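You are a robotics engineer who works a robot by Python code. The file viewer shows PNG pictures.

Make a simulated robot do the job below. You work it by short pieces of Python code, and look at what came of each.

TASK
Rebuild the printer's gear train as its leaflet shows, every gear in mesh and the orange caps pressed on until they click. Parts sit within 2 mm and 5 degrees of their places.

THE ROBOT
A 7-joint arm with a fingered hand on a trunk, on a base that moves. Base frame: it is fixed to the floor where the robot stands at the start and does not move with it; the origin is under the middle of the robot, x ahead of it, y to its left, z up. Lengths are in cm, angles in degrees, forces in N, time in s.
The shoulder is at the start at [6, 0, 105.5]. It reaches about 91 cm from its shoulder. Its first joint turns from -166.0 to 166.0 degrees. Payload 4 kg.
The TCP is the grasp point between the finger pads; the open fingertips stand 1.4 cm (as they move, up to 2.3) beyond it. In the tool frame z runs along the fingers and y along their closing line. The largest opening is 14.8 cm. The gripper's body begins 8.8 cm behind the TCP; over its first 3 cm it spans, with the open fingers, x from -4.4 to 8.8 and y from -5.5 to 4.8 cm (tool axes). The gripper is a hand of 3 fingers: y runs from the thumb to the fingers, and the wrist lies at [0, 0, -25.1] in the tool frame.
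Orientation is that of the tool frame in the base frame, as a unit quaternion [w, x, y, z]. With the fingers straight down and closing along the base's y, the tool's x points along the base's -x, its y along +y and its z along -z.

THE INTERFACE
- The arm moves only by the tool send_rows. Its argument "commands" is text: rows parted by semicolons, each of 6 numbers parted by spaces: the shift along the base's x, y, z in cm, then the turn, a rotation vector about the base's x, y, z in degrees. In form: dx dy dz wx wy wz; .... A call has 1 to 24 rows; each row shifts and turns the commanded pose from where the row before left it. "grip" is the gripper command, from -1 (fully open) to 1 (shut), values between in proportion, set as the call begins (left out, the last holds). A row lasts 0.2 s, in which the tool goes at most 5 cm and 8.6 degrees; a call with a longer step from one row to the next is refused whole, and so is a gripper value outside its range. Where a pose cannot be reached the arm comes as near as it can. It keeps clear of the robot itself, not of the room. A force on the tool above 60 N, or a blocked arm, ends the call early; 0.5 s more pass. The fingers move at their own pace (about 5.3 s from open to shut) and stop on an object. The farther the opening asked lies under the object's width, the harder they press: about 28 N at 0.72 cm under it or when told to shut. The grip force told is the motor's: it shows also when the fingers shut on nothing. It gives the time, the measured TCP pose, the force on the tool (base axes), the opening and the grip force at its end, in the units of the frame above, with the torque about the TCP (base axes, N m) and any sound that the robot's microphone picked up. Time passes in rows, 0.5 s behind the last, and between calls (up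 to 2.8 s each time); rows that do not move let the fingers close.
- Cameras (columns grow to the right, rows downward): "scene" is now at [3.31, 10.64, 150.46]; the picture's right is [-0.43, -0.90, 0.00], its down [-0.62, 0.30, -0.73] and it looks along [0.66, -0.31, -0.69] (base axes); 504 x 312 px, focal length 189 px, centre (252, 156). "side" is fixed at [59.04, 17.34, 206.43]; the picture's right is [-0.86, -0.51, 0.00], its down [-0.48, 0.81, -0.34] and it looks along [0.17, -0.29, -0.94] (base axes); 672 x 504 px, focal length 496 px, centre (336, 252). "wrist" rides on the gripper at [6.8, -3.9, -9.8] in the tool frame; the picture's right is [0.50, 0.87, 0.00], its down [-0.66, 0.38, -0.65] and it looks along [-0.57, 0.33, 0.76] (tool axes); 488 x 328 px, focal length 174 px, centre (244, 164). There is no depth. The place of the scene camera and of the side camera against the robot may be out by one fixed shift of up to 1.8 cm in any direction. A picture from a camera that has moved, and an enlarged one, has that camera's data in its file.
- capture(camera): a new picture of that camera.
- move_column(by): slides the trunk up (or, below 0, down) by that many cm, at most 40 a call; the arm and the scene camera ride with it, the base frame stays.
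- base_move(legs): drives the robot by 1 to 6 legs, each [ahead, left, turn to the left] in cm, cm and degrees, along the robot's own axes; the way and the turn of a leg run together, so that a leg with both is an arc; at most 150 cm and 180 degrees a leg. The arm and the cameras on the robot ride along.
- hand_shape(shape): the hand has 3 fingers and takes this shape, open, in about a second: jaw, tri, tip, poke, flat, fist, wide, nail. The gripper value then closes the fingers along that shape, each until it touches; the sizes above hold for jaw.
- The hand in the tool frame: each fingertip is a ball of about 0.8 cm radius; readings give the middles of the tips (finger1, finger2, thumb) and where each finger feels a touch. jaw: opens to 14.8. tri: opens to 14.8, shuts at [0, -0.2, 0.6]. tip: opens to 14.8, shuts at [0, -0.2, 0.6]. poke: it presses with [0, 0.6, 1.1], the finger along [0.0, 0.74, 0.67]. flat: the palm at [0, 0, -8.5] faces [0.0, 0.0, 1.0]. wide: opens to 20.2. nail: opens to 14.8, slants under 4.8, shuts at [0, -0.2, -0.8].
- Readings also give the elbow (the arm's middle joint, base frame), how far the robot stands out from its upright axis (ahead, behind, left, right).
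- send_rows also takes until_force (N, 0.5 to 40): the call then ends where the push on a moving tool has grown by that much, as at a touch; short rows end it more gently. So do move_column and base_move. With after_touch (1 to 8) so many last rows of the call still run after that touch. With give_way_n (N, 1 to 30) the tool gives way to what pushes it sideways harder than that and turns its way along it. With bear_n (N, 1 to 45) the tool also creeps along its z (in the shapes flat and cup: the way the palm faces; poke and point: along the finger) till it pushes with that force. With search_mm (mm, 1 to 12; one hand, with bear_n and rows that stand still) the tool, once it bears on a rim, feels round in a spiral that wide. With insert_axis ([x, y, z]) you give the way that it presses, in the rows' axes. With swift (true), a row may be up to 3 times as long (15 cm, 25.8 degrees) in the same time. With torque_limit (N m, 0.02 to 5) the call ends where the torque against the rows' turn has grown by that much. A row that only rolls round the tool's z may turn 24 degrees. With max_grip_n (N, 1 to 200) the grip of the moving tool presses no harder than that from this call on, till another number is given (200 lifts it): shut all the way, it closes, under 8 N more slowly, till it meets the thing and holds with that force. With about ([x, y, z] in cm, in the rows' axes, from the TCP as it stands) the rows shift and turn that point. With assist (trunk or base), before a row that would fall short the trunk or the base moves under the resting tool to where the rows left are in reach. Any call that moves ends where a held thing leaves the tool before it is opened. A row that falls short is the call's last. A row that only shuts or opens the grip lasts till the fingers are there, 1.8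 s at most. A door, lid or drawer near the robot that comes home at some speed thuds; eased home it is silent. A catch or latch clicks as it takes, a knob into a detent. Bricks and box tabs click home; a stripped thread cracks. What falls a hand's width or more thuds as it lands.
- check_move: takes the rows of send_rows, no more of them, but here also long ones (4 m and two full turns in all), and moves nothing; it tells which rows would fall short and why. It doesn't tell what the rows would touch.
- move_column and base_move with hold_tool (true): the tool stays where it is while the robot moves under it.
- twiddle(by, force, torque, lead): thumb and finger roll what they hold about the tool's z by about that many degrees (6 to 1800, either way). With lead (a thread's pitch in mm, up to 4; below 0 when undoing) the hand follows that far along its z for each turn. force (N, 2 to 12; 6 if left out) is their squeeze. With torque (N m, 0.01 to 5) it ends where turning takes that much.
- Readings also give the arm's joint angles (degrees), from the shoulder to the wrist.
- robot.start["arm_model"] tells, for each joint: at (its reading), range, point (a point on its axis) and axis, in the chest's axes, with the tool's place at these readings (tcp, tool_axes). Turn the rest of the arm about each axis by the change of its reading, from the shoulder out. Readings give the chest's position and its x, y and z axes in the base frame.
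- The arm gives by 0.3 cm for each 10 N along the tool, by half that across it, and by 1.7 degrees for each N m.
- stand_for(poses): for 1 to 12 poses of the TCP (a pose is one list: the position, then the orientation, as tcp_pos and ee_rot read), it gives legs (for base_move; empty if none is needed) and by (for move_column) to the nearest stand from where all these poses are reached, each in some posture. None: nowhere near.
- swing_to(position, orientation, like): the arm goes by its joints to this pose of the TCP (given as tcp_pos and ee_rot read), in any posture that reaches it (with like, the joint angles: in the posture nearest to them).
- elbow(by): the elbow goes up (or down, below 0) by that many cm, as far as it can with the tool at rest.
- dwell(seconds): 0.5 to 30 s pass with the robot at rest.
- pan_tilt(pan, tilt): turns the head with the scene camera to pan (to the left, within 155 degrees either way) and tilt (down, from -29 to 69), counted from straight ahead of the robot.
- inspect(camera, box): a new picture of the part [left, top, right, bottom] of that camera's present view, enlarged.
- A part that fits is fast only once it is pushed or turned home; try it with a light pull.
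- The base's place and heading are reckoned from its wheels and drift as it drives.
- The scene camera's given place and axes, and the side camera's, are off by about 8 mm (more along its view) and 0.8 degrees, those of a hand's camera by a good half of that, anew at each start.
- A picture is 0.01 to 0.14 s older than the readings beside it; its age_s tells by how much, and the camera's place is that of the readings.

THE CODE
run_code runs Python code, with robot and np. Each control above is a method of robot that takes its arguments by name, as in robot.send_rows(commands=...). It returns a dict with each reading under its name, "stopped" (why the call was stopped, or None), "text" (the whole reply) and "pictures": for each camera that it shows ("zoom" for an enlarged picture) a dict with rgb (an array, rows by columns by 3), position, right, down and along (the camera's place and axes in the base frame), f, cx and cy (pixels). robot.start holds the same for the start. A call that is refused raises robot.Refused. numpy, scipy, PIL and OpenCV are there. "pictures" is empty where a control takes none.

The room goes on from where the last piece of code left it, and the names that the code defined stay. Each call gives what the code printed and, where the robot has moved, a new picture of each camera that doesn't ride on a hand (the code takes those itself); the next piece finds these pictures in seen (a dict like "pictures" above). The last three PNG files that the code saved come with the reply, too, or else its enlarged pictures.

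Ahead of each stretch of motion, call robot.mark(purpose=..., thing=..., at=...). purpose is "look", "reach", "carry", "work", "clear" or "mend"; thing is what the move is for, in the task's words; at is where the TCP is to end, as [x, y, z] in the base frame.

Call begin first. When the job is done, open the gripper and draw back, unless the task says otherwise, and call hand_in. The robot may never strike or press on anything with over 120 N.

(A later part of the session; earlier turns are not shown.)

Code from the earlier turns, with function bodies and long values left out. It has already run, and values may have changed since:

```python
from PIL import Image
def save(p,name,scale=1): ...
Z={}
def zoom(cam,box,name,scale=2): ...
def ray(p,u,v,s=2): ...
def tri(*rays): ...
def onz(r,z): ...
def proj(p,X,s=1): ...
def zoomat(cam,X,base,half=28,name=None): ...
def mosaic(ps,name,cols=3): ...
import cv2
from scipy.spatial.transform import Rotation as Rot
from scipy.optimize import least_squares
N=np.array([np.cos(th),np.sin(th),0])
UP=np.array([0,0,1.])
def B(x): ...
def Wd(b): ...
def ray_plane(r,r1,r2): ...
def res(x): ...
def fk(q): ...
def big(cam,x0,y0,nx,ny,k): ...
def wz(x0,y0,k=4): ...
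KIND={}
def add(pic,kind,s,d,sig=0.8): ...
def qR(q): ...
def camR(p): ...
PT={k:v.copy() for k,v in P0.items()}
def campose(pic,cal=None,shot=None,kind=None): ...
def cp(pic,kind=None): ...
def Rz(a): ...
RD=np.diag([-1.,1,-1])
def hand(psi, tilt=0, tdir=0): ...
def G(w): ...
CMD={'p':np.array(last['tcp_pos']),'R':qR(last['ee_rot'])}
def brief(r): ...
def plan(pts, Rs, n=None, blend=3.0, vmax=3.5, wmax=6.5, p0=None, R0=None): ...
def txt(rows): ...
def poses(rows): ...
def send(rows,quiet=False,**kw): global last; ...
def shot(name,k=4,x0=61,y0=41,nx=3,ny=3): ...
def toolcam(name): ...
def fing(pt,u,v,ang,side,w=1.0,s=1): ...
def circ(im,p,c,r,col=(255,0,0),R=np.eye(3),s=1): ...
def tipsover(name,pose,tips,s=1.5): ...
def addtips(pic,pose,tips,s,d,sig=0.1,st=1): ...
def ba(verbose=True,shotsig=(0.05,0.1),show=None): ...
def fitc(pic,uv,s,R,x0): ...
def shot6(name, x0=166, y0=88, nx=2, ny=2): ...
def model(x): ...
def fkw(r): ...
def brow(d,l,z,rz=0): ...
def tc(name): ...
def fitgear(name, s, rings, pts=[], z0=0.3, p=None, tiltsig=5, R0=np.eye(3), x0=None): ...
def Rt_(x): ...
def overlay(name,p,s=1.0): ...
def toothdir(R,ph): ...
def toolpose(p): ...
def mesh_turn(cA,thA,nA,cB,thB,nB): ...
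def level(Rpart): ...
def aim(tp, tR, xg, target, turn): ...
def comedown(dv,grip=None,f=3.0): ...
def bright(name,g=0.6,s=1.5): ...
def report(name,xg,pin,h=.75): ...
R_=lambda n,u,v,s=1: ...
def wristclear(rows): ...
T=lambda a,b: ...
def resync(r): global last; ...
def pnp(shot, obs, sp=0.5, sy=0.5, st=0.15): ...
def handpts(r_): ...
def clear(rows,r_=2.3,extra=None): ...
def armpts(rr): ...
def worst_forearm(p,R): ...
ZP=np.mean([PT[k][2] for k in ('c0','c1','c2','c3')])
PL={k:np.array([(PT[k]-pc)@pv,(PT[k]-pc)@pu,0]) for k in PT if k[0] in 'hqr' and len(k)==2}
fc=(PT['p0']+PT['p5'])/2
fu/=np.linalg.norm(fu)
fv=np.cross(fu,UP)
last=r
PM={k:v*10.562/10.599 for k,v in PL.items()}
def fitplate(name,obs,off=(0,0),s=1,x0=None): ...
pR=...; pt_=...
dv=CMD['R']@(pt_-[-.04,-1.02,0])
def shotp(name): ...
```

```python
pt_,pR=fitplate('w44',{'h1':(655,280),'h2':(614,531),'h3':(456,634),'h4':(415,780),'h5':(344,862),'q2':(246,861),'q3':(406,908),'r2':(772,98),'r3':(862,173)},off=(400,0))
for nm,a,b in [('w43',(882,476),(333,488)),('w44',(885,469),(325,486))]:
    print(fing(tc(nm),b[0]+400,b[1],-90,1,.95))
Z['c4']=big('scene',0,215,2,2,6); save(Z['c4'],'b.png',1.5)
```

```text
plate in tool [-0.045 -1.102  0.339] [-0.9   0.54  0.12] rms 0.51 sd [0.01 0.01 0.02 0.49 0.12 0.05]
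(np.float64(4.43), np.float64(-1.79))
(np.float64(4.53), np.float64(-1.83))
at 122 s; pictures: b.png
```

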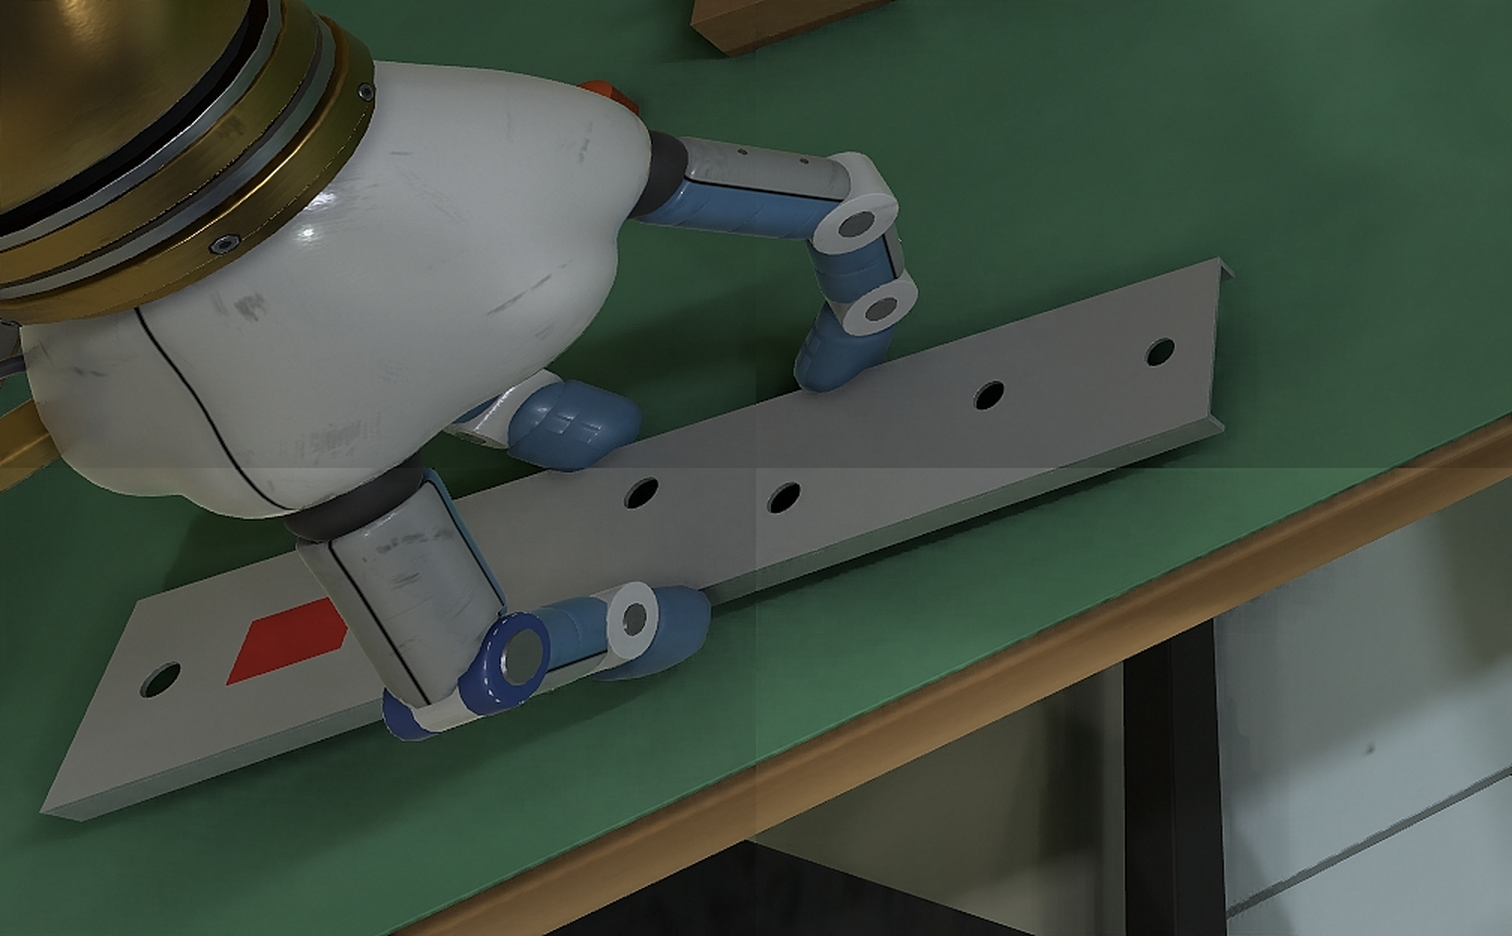

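```python
r=robot.dwell(seconds=2.0); last=r; brief(r)
shotp('w45')
def blob(name,uv,rad=40,thr=None):
    im=Z[name]['rgb'].astype(float); u,v=int(uv[0]),int(uv[1]); y0=max(v-rad,0); a=im[y0:v+rad,u-rad:u+rad,0]
    t=thr or (np.median(a[[0,-1]])+a[v-y0-3:v-y0+3,rad-3:rad+3].mean())/2
    n,lab,st,c=cv2.connectedComponentsWithStats((a<t).astype(np.uint8)); k=lab[v-y0,rad]; return c[k]+[u-rad+.5,y0+.5]
for uv in [(1055,280),(1014,531),(815,780),(744,862)]: print(blob('w44',uv,38),blob('w45',uv,38))
```

```text
t 124.0 tcpB [59.85 98.99 82.54] cmdB [59.81 98.96 82.47] rot err [-0.21  0.09  0.08] F [ 0.  -0.7 -1.3] T [-0.03 -0.03  0.01] w 5.69 ff 10.3 stopped None
    mean force: [-0.03, -0.05, -1.71] | fingertips: [[2.73, 1.65, 0.41], [-2.56, 1.6, 0.4], [-0.01, -3.91, 0.65]] | touch: [[2.71, 1.11, 0.45], [-2.64, 0.91, 0.51], [-0.04, -3.33, 0.59]] | joint angles: [-100.1, 56.4, -90.9, 86.1, 56.4, 92.8, 18.2] | trunk travel left (down, up): [-28.9, 30.1] elbowB [ 28.9  89.2 103.8]
[1055.468  280.159] [1055.391  280.03 ]
[1014.125  530.831] [1014.163  530.726]
[815.311 780.865] [815.389 780.827]
[744.326 862.747] [744.451 862.771]
at 124 s; pictures: scene, side, w45.png
```

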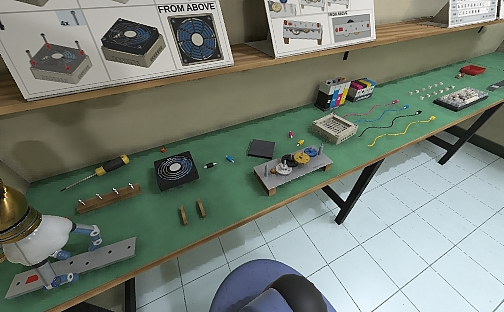

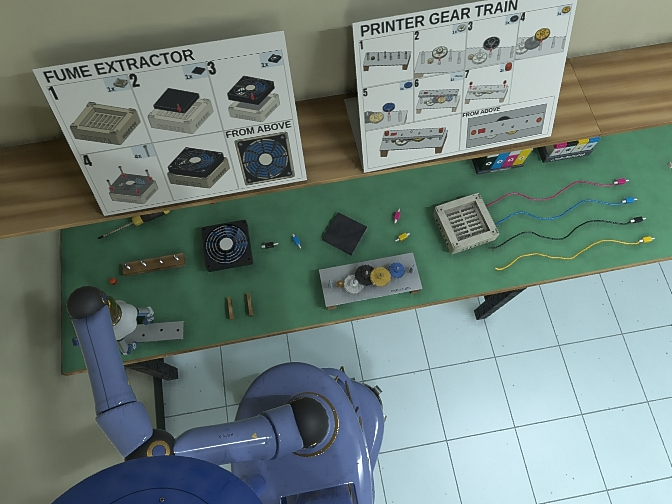

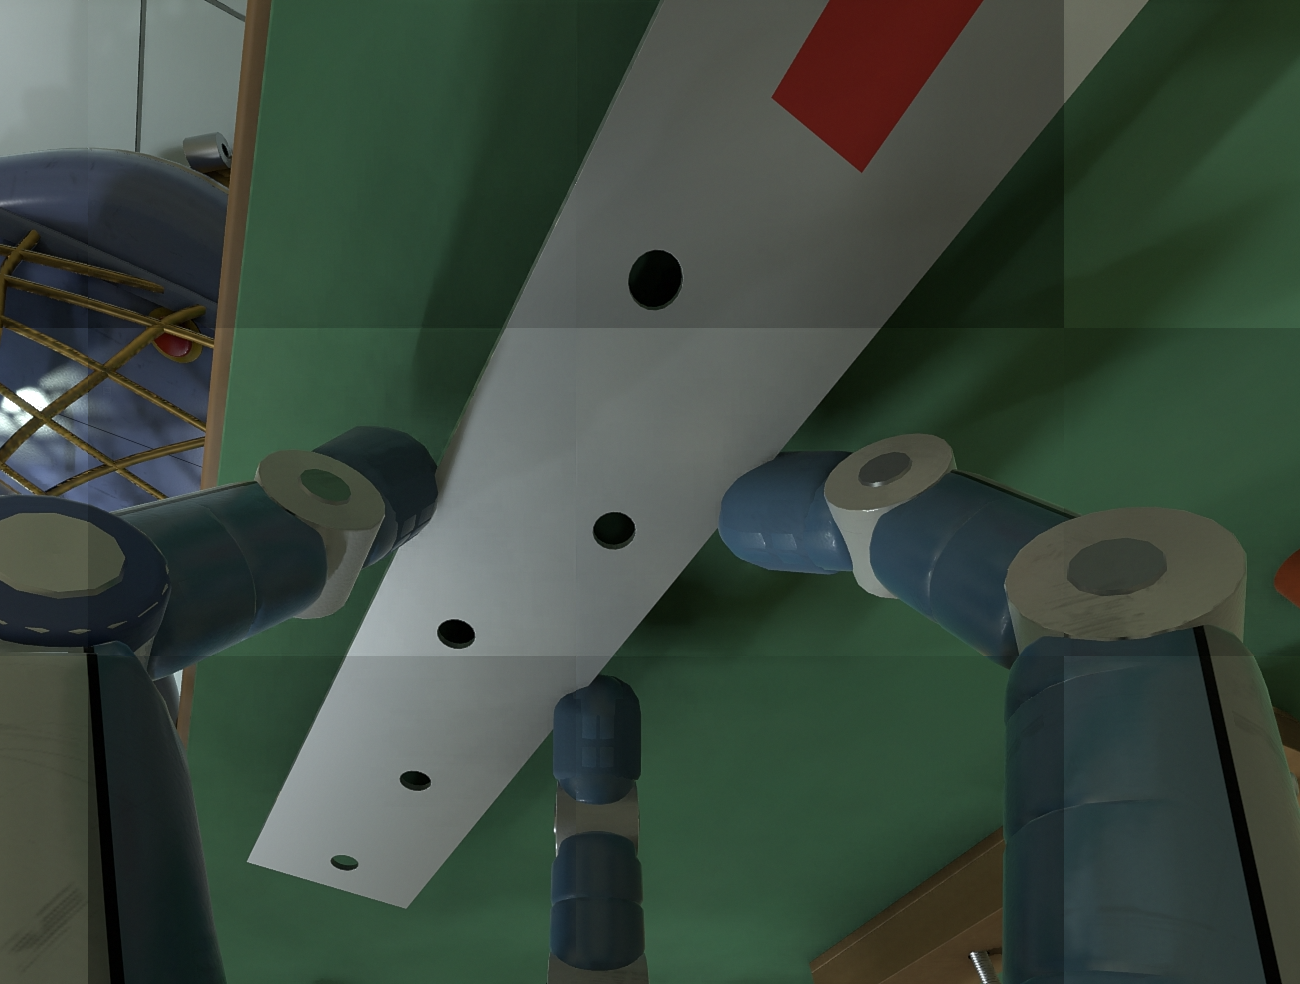

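```python
RF=np.array([fv,fu,UP]).T
Rn=RF@pR.T; tgt=np.array([fc[0],fc[1],89.5])+Wd([.05,.2,0])-Rn@pt_
rows=plan([Wd([60.3,93,86.5]),Wd([61.8,70,91.4]),tgt+Wd([0,3,1.3]),tgt],[None,Rn,None,None],n=24,blend=4); print(np.linalg.norm(rows[:,:3],axis=1).max())
r=send(rows)
shotp('w46')
Z['c5']=big('scene',245,125,2,2,6); KIND['c5']=('scene',1,'c5'); save(Z['c5'],'b.png',1.5)
zoom('side',[315,240,427,324],'s46',2); KIND['s46']=('side',0,None)
```

```text
2.9758578852095123
t 129.3 tcpB [62.16 38.33 89.78] cmdB [62.21 38.56 89.82] rot err [-0.18  0.11  0.18] F [ 0.1  0.3 -2.3] T [ 0.   -0.01  0.05] w 5.69 ff 10.2 stopped None
    fingertips: [[2.73, 1.65, 0.41], [-2.56, 1.6, 0.4], [-0.01, -3.91, 0.65]] | touch: [[2.68, 1.11, 0.37], [-2.66, 1.01, 0.52], [-0.07, -3.32, 0.64]] | joint angles: [-28.9, 16.5, -75.4, 96.8, 14.9, 79.3, -49.7] | joints allow a turn about the tool's z of: [260.0, -130.0] | trunk travel left (down, up): [-28.9, 30.1] elbowB [ 41.   62.8 117.3]
at 129 s; pictures: scene, side, w46.png, b.png, s46.png
```

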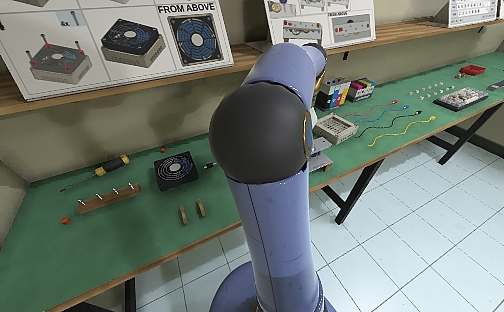

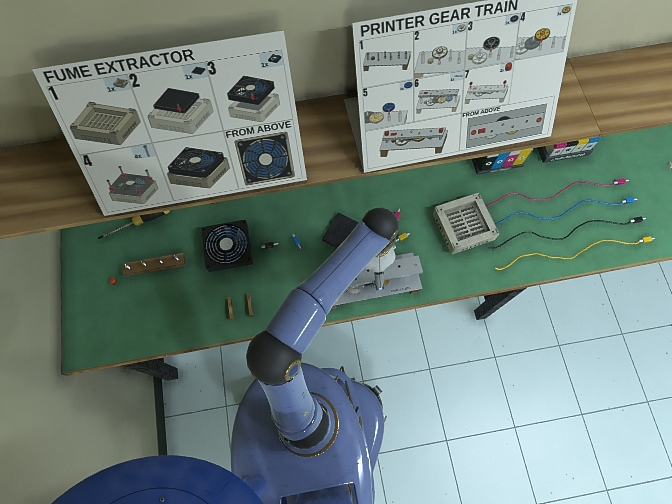

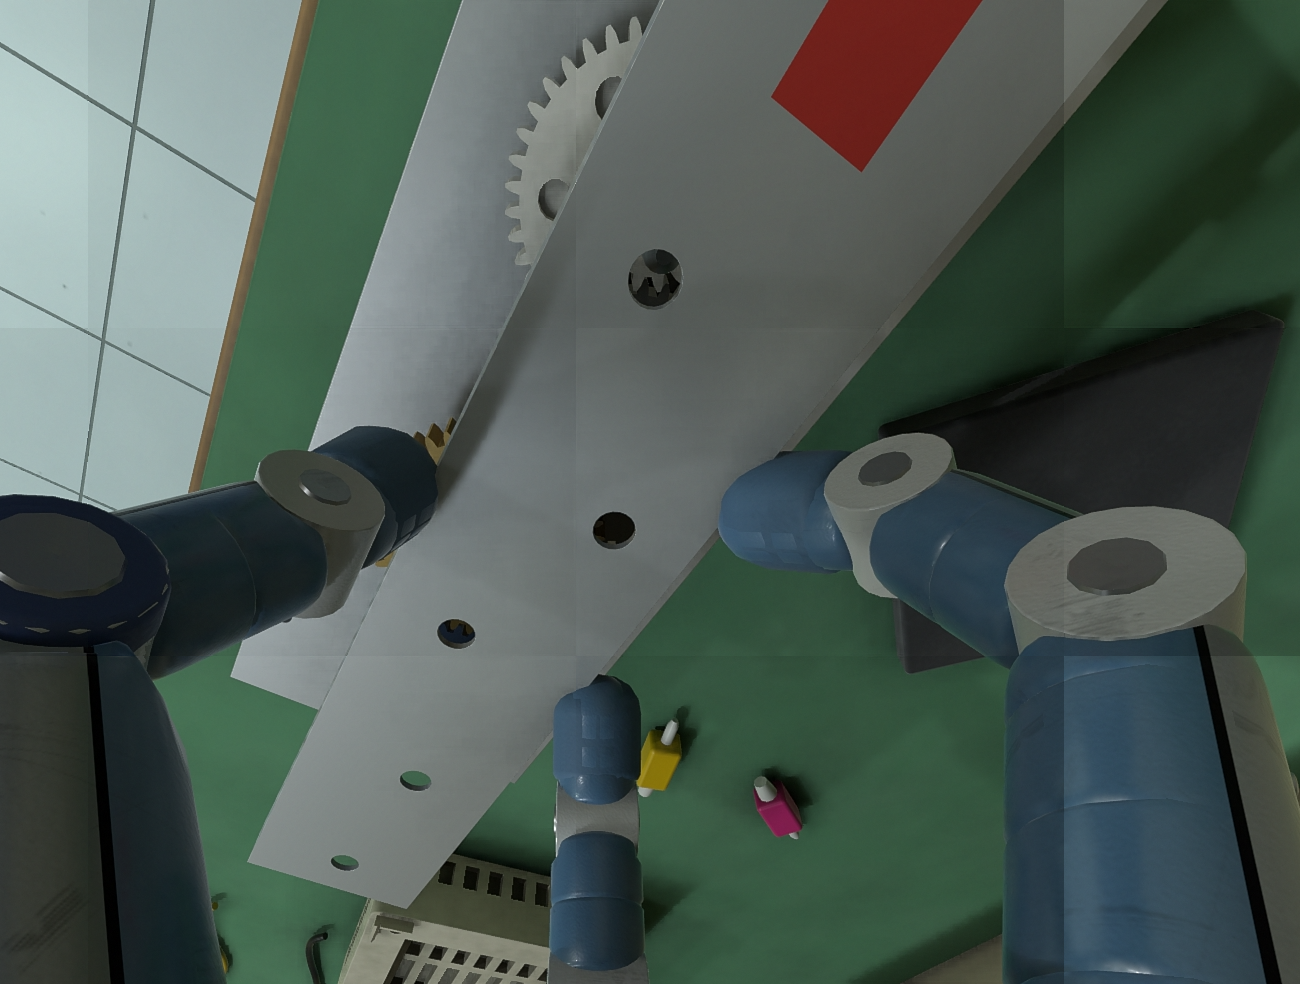

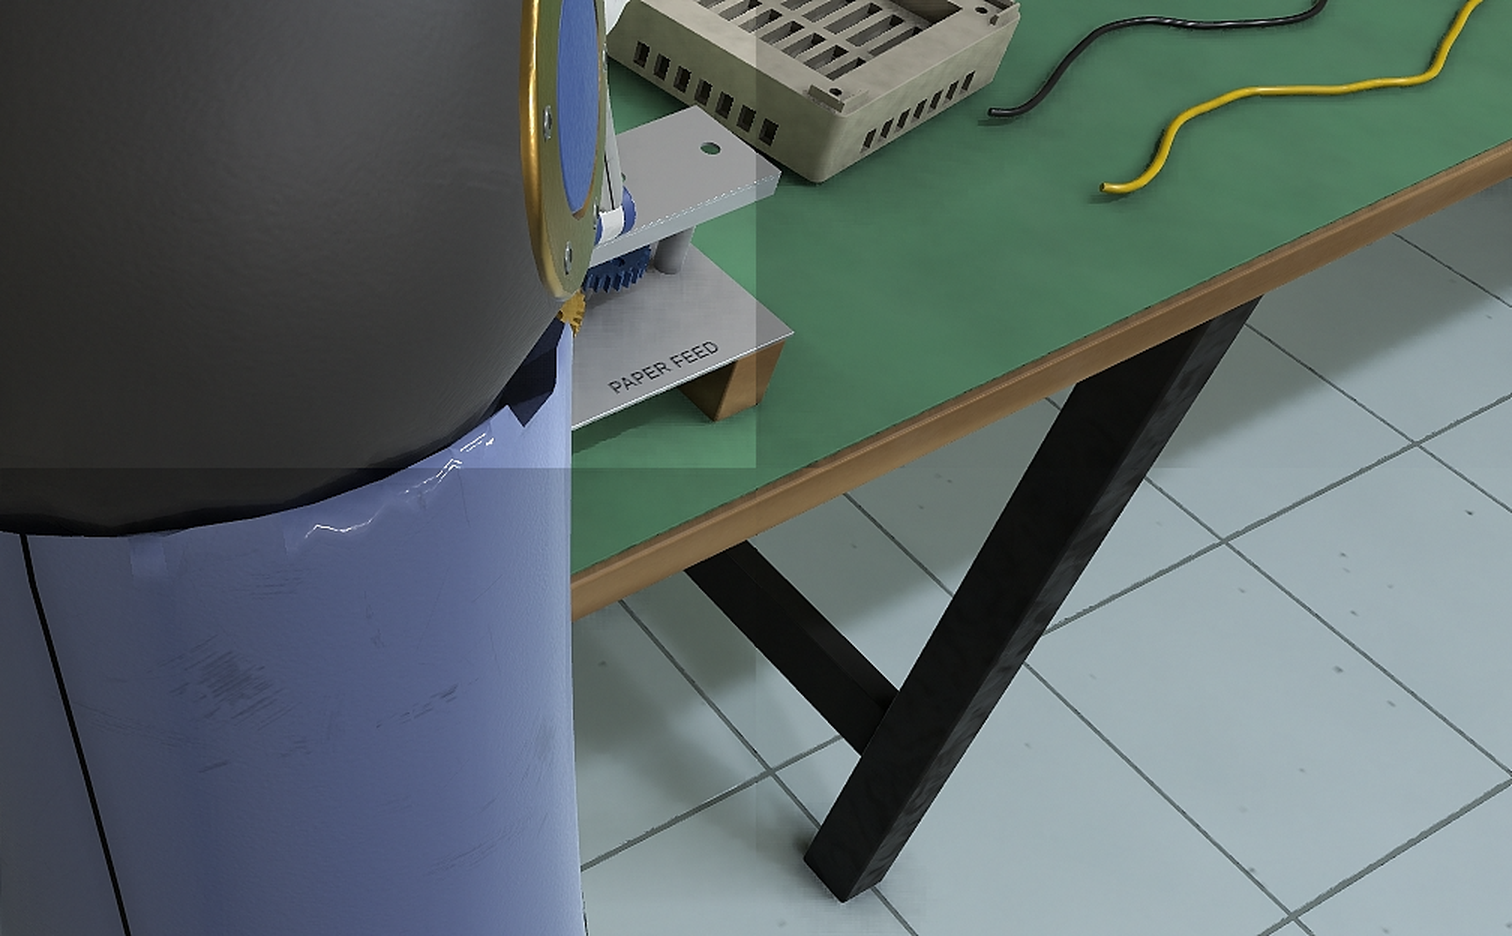

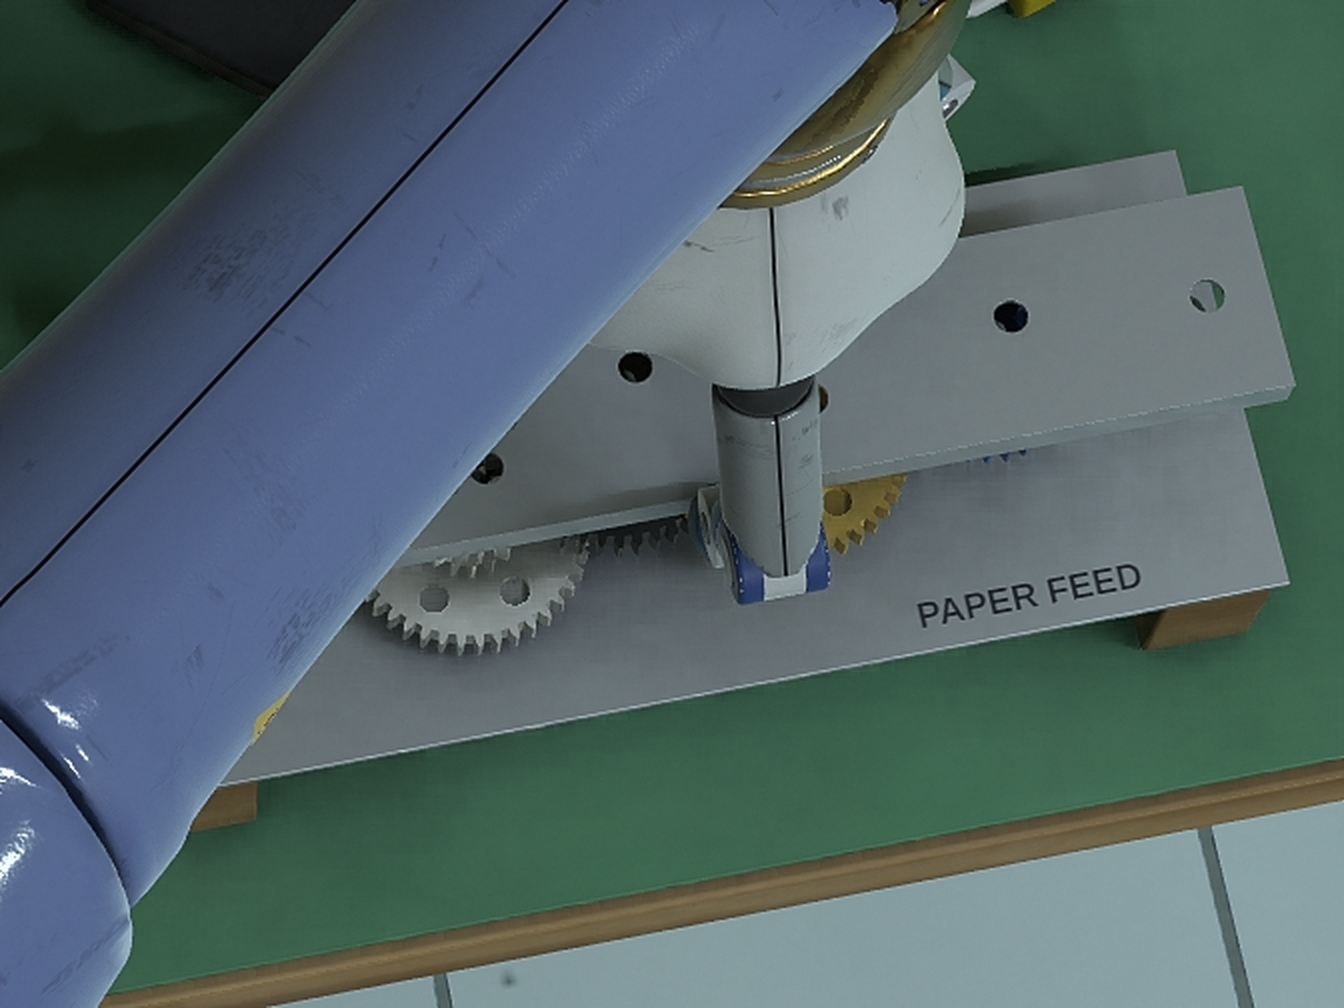

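```python
pt_,pR=fitplate('w46',{'h1':(655,279),'h2':(614,530),'h3':(456,633),'h4':(415.5,780),'h5':(345,862),'q2':(247,861),'q3':(407,908),'r2':(771,97),'r3':(862,172)},off=(400,0))
pnp('w46',[('w46',1,{'c2':(631,676),'c3':(914,783),'fa':(1308,673),'fb':(1683,324)},.8)],sp=.3,sy=.3)
tp,tR=toolpose(cp('w46')); print(B(tp),B(CMD['p']))
for k in range(6): print(k,B(tp+tR@(pt_+pR@PM['h%d'%k])-PT['p%d'%k]))
print('normal',B(tR@pR[:,2]))
gp_={'p1':(473,477),'p2':(621,377),'p4':(993,328),'p5':(1189,304)}
for k,uv in {1:(487,469),2:(635,367),4:(1011,316),5:(1207,295)}.items():
    z=(tp+tR@(pt_+pR@PM['h%d'%k]))[2]; print('side',k,B(onz(R_('s46',*uv,2),z)-onz(R_('g',*gp_['p%d'%k],2),PT['p%d'%k][2])))
print('front edge',[B(onz(R_('w46',400+u,v),ZP)).round(2) for u,v in [(462,0),(309,450)]],B(PT['c1']),B(PT['c2']))
x=fitgear('w46',1,[([(400+u,v) for u,v in [(634,16),(609,25),(584,39),(563,57),(543,79),(528,103),(517,129),(509,157),(505,185),(505,211),(508,237)]],2.605,40,0)],[],p=cp('w46'),R0=RD,x0=[*PT['p1'][:2],85,0,0],tiltsig=.1); print(B(x[:3]),B(PT['p1']))
```

```text
plate in tool [-0.039 -1.1    0.352] [-1.04  0.49  0.04] rms 0.56 sd [0.01 0.01 0.02 0.49 0.12 0.05]
pnp shift [-0.117 -0.154  0.003] turn [-0.081 -0.037  0.007] res [ 0.2 -0.4 -0.5  0.6  0.7 -0.  -0.3 -0.1]
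[61.997 38.178 89.892] [62.213 38.556 89.821]
0 [-0.175 -0.174  0.674]
1 [-0.161 -0.169  1.004]
2 [-0.158 -0.167  1.047]
3 [-0.148 -0.135  1.093]
4 [-0.165 -0.167  1.136]
5 [-0.155 -0.174  0.929]
normal [-0.002  0.012  1.   ]
side 1 [-0.187 -0.221  1.004]
side 2 [-0.17  -0.199  1.047]
side 4 [-0.166 -0.208  1.136]
side 5 [-0.165 -0.203  0.929]
front edge [array([56.03, 43.78, 83.97]), array([56.07, 34.72, 83.97])] [56.106 50.925 83.986] [56.083 26.108 83.967]
w46 face centre [ 72.182 -16.248  84.94 ] tilt [-0. -0.] phase [-0.36] rms 0.38 sd [0.01 0.01 0.05 0.1  0.1 ]
[60.224 42.98  84.94 ] [60.289 42.976 88.497]
at 129 s; pictures: none, as the robot has not moved
```

```python
dR=Rot.from_rotvec(N*np.radians(0.6)).as_matrix(); print(B(dR@tR@pR[:,2]))
rows=list(plan([CMD['p']+Wd([.165,.19,-.2])],[dR@CMD['R']],n=3))+[brow(0,0,-.15)]*8+[brow(0,0,-.1)]*8
r=send(rows,until_force=4)
shotp('w47'); zoom('side',[315,240,427,324],'s47',1.5);
```

```text
[-0.002  0.002  1.   ]
t 133.6 tcpB [62.41 38.58 88.12] cmdB [62.38 38.75 87.62] rot err [0.09 0.14 0.17] F [-0.7 -0.7  0.2] T [0.03 0.   0.02] w 5.69 ff 10.2 stopped stopped in row 19: the force on the tool changed by as much as was asked; the commanded pose now lies on the row's line, as far along as the tool got
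    fingertips: [[2.73, 1.65, 0.41], [-2.56, 1.6, 0.4], [-0.01, -3.91, 0.65]] | touch: [[2.71, 0.96, 0.33], [-2.59, 1.07, 0.31], [0.04, -3.41, 0.6]] | joint angles: [-27.1, 17.5, -73.6, 98.9, 16.5, 77.4, -50.6] | joints allow a turn about the tool's z of: [260.0, -130.0] | trunk travel left (down, up): [-28.9, 30.1] | stopped in row 19: the force on the tool changed by as much as was asked; the commanded pose now lies on the row's line, as far along as the tool got elbowB [ 41.7  62.7 117.3]
at 134 s; pictures: scene, side, w47.png, s47.png
```

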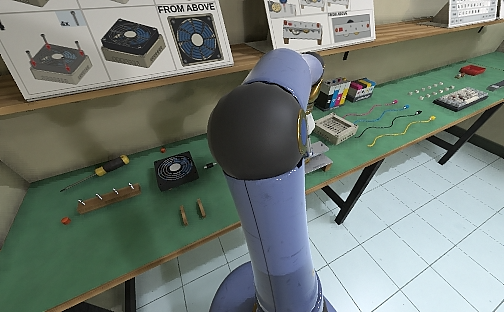

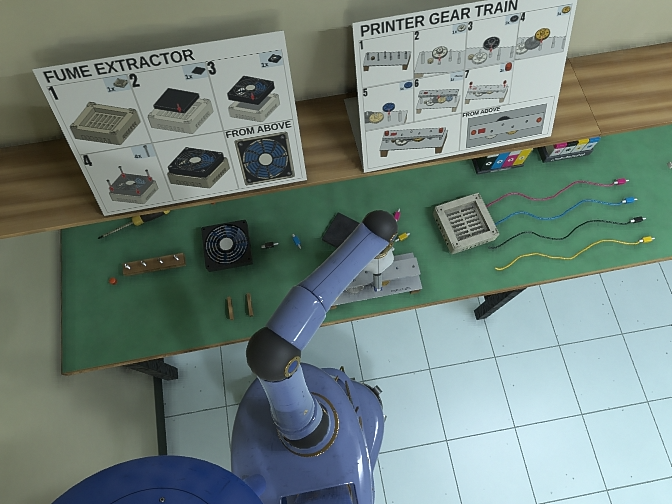

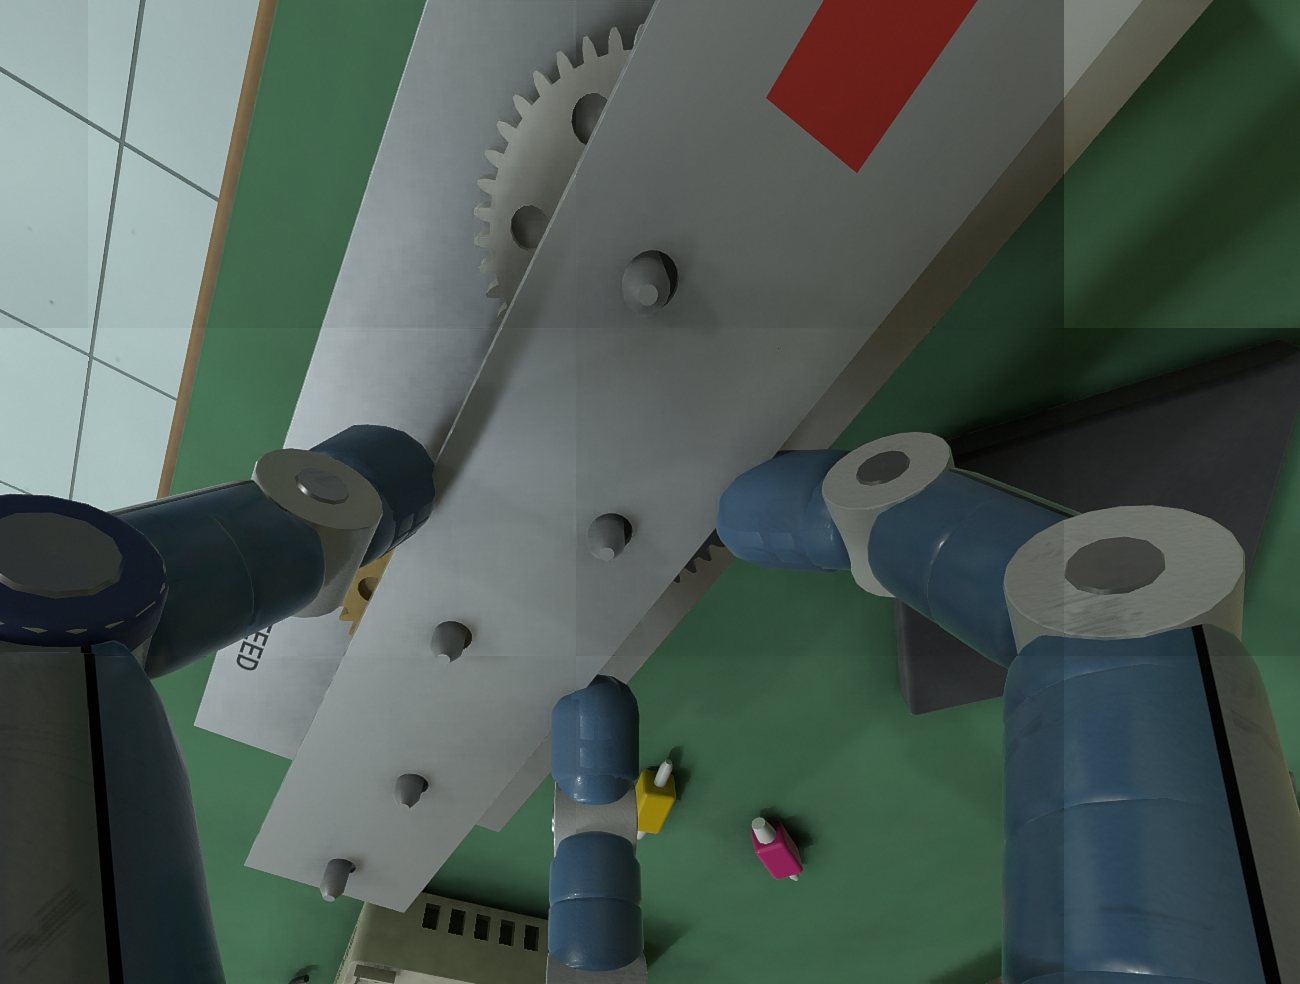

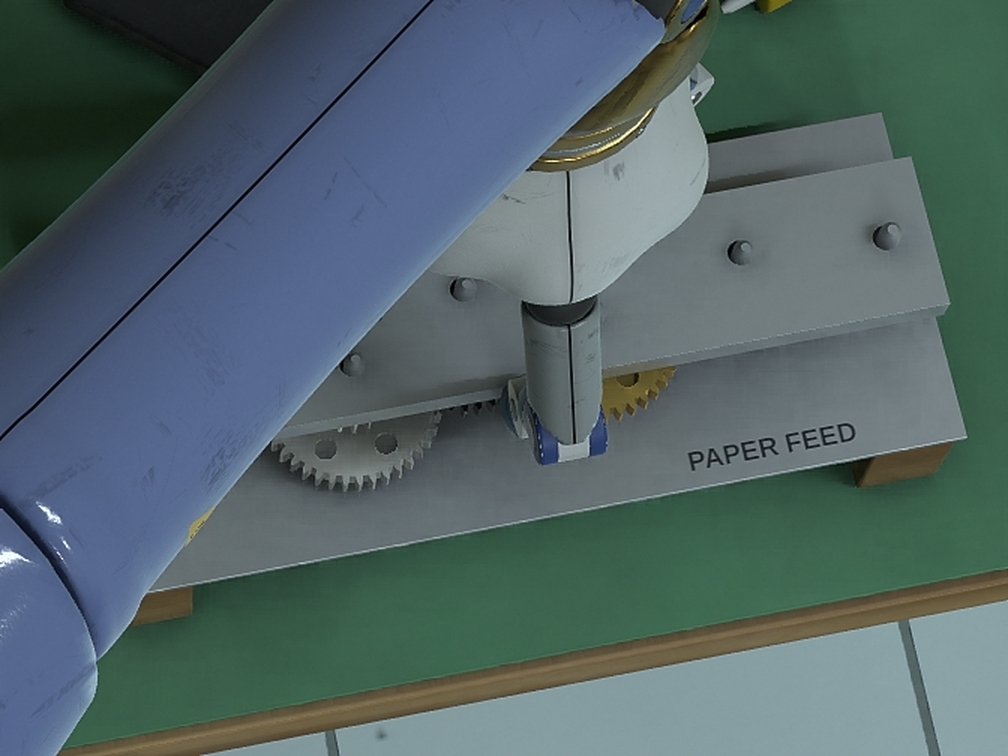

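```python
pt_,pR=fitplate('w47',{'q2':(244,864),'q3':(404,912),'r2':(766,98),'r3':(857,173),'h1':(651,280)},off=(400,0))
pnp('w47',[('w47',1,{'c2':(594,725),'c3':(899,832),'p1':(1047,294),'p2':(1008,553),'p3':(844,658),'p4':(808,804),'p5':(731,897),'fa':(1314,714)},.8)],sp=.3,sy=.3)
tp,tR=toolpose(cp('w47')); print([B(tp+tR@(pt_+pR@PM[k])) for k in ('h0','h5')]); OFF=CMD['p']-tp; print(B(OFF))
def handpts(r_):
    P=[]
    for ang in (30,150,-90):
        e=np.array([np.cos(np.radians(ang)),np.sin(np.radians(ang)),0])
        ch=[(r_,.6,.8),(r_+1.4,-1.5,1.2),(r_+2.9,-4.5,1.45),(3.5,-10,1.3)]
        for a,b in zip(ch[:-1],ch[1:]):
            for t in np.linspace(0,1,4):
                c=np.array(a)*(1-t)+np.array(b)*t; P.append([*(e*c[0]+[0,0,c[1]]),c[2]])
    P+=[[0,0,-12,5],[7.3,-4.2,-10.5,1.8]]
    return np.array(P)
robot.mark(purpose='clear',thing='top plate',at=[float(v) for v in CMD['p']+[0,0,3.5]])
r=send([brow(0,0,0),brow(0,0,0),brow(0,0,.1),brow(0,0,.9),brow(0,0,1.4),brow(0,0,1.1)],grip=G(7.6))
shotp('w48')
c1=PT['cap1']+Wd([-.05,.2,0])
robot.mark(purpose='reach',thing='orange cap',at=[float(v) for v in c1+[0,0,.2]])
rows=plan([Wd([63,55,92]),Wd([68,98,87.5]),Wd([73,104.3,85.5]),c1+[0,0,2.5]],[None,hand(178,9),hand(180,13),None],vmax=4.2,wmax=7,blend=3.5); print(len(rows)); clear(rows,2.4)
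print(robot.check_move(commands=txt(np.vstack([rows,[0,0,-2.3,*np.degrees(Rot.from_matrix(hand(180,4)@hand(180,13).T).as_rotvec())]]))['text'])
```

```text
Traceback (most recent call last):
  File "code82", line 21
    print(robot.check_move(commands=txt(np.vstack([rows,[0,0,-2.3,*np.degrees(Rot.from_matrix(hand(180,4)@hand(180,13).T).as_rotvec())]]))['text'])
         ^
SyntaxError: '(' was never closed
at 134 s; pictures: none, as the robot has not moved
```

```python
pt_,pR=fitplate('w47',{'q2':(244,864),'q3':(404,912),'r2':(766,98),'r3':(857,173),'h1':(651,280)},off=(400,0))
pnp('w47',[('w47',1,{'c2':(594,725),'c3':(899,832),'p1':(1047,294),'p2':(1008,553),'p3':(844,658),'p4':(808,804),'p5':(731,897),'fa':(1314,714)},.8)],sp=.3,sy=.3)
tp,tR=toolpose(cp('w47')); print([B(tp+tR@(pt_+pR@PM[k])) for k in ('h0','h5')]); OFF=CMD['p']-tp; print(B(OFF))
def handpts(r_):
    P=[]
    for ang in (30,150,-90):
        e=np.array([np.cos(np.radians(ang)),np.sin(np.radians(ang)),0])
        ch=[(r_,.6,.8),(r_+1.4,-1.5,1.2),(r_+2.9,-4.5,1.45),(3.5,-10,1.3)]
        for a,b in zip(ch[:-1],ch[1:]):
            for t in np.linspace(0,1,4):
                c=np.array(a)*(1-t)+np.array(b)*t; P.append([*(e*c[0]+[0,0,c[1]]),c[2]])
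    P+=[[0,0,-12,5],[7.3,-4.2,-10.5,1.8]]
    return np.array(P)
robot.mark(purpose='clear',thing='top plate',at=[float(v) for v in CMD['p']+[0,0,3.5]])
r=send([brow(0,0,0),brow(0,0,0),brow(0,0,0),brow(0,0,.1),brow(0,0,.9),brow(0,0,1.4),brow(0,0,1.1)],grip=G(7.6))
shotp('w48')
c1=PT['cap1']+Wd([-.05,.2,0])
rows=plan([Wd([63,55,92]),Wd([68,98,87.5]),Wd([73,104.3,85.5]),c1+[0,0,2.5]],[None,hand(178,9),hand(180,13),None],vmax=4.2,wmax=7,blend=3.5); print(len(rows)); clear(rows,2.4)
ex=[0,0,-2.3,*np.degrees(Rot.from_matrix(hand(180,4)@hand(180,13).T).as_rotvec())]
print(robot.check_move(commands=txt(np.vstack([rows,ex])))['text'])
```

```text
plate in tool [-0.074 -1.139  0.334] [-1.54  0.13  0.06] rms 0.58 sd [0.01 0.01 0.04 0.51 0.19 0.07]
pnp shift [-0.074 -0.143  0.162] turn [ 0.042  0.101 -0.246] res [ 2.   0.2 -0.2  0.5  1.5  0.5 -0.6 -0.7 -0.  -0.5 -3.2  1.7  0.2 -0.4
 -0.1 -1.7]
[array([61.123, 48.921, 87.888]), array([61.062, 27.796, 87.873])]
[ 0.173  0.15  -0.074]
t 136.2 tcpB [62.38 38.65 91.47] cmdB [62.41 38.58 91.62] rot err [-0.11  0.04  0.  ] F [-0.6  0.7 -0.5] T [-0.02  0.03 -0.01] w 7.53 ff 0.0 stopped None
    fingertips: [[3.87, 2.32, 0.61], [-3.94, 2.33, 0.59], [0.07, -4.64, 0.54]] | joint angles: [-27.4, 16.0, -74.0, 93.7, 14.8, 82.8, -49.1] | joints allow a turn about the tool's z of: [260.0, -130.0] | trunk travel left (down, up): [-28.9, 30.1] elbowB [ 40.7  62.3 117.5]
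20
{'pins': 1.5, 'fan': 4.7, 'screws': 1.3, 'bench': 2.1} shelf [9.1, 9.1, 9.2, 9.3, 9.4, 9.3, 9.1, 8.9, 8.7, 8.5, 8.3, 8.1, 8.0, 7.8, 7.7, 7.4, 6.2, 4.8, 4.0, 3.8]
every row is in reach
fingertips at the last pose, as now bent (base frame): [[128.8, 18.5, 80.6], [130.4, 10.9, 81.1], [122.8, 13.3, 80.6]]
at 136 s; pictures: scene, side, w48.png
```

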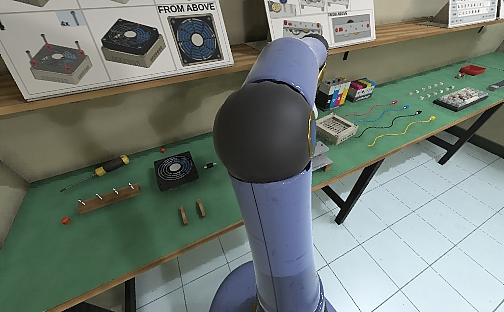

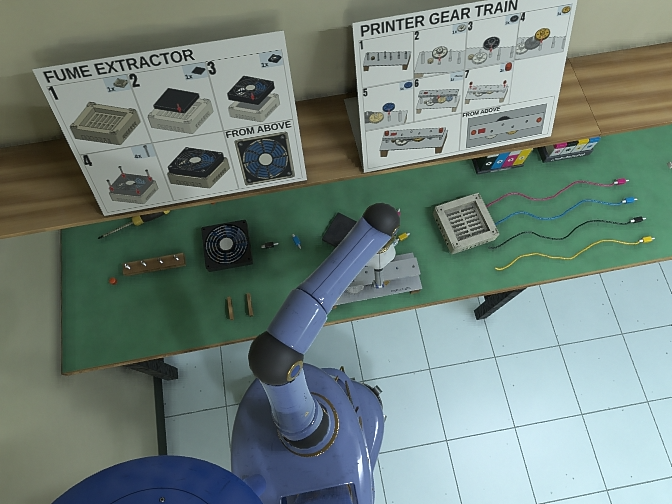

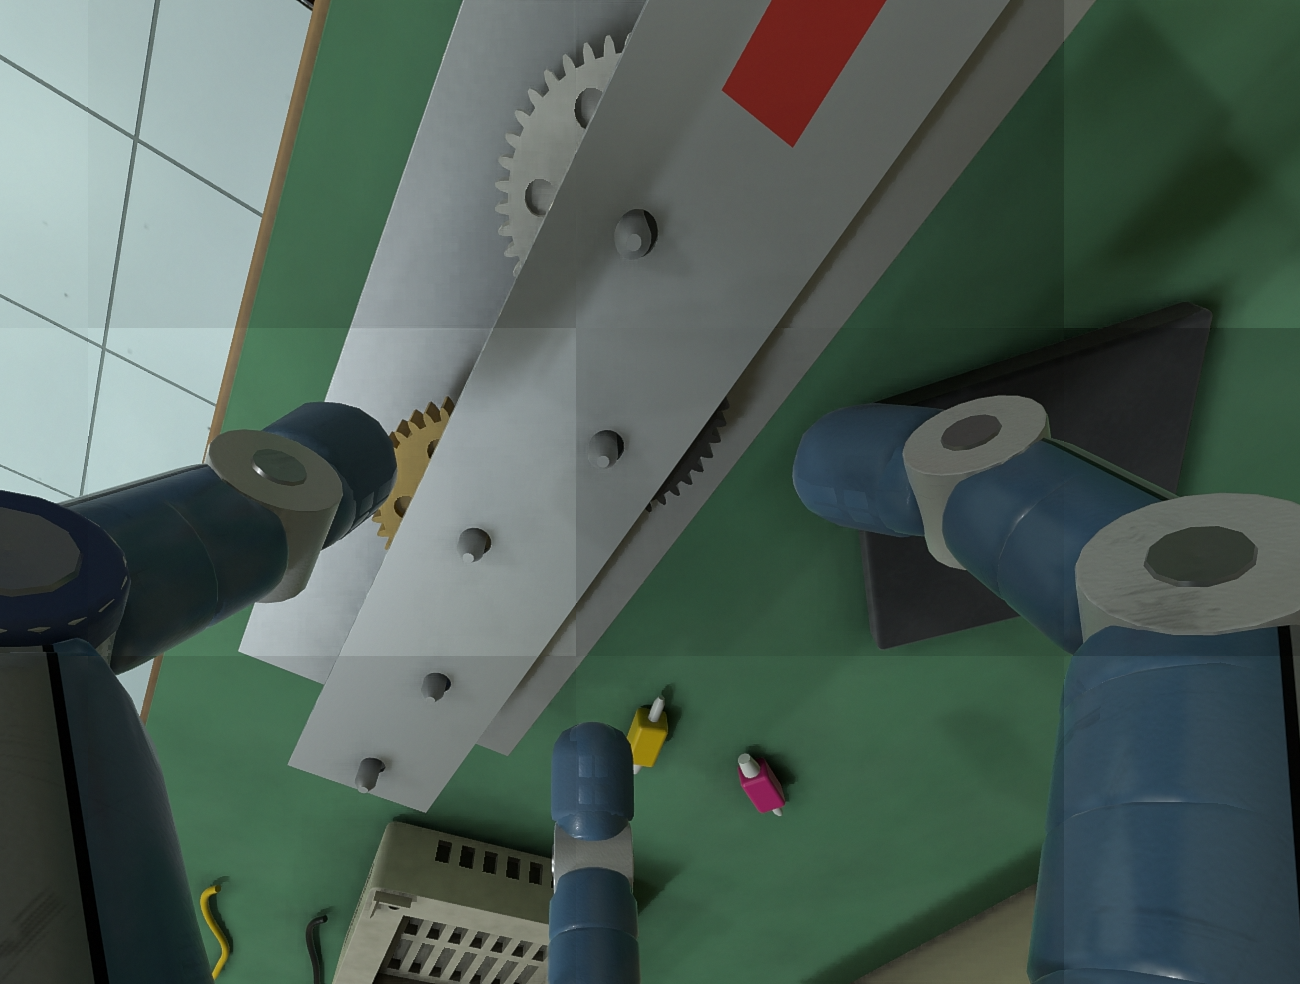

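```python
robot.mark(purpose='reach',thing='orange cap',at=[float(v) for v in c1+[0,0,.2]])
r=send(rows,grip=G(3.0))
shot6('w49')
Z['c6']=big('scene',250,135,1,1,6); save(Z['c6'],'b.png',2.5)
zoom('side',[315,240,427,324],'s49',1.5);
```

```text
t 140.6 tcpB [ 74.17 104.44  83.39] cmdB [ 74.24 104.33  83.8 ] rot err [-0.06 -0.16 -0.37] F [ 0.3 -0.1  0.3] T [-0.01  0.01 -0.01] w 2.94 ff 0.0 stopped None
    fingertips: [[2.08, 1.22, 0.57], [-2.03, 1.26, 0.53], [-0.04, -2.28, 0.52]] | joint angles: [-63.5, 45.4, -31.8, 53.4, 13.8, 75.8, -20.6] | joints allow a turn about the tool's z of: [210.0, -160.0] | trunk travel left (down, up): [-28.9, 30.1] elbowB [ 43.4  83.4 106.8]
cam in tool [ 6.818 -4.017 -9.922] cam in cmd [ 7.07  -3.961 -9.517]
at 141 s; pictures: scene, side, w49.png, b.png, s49.png
```

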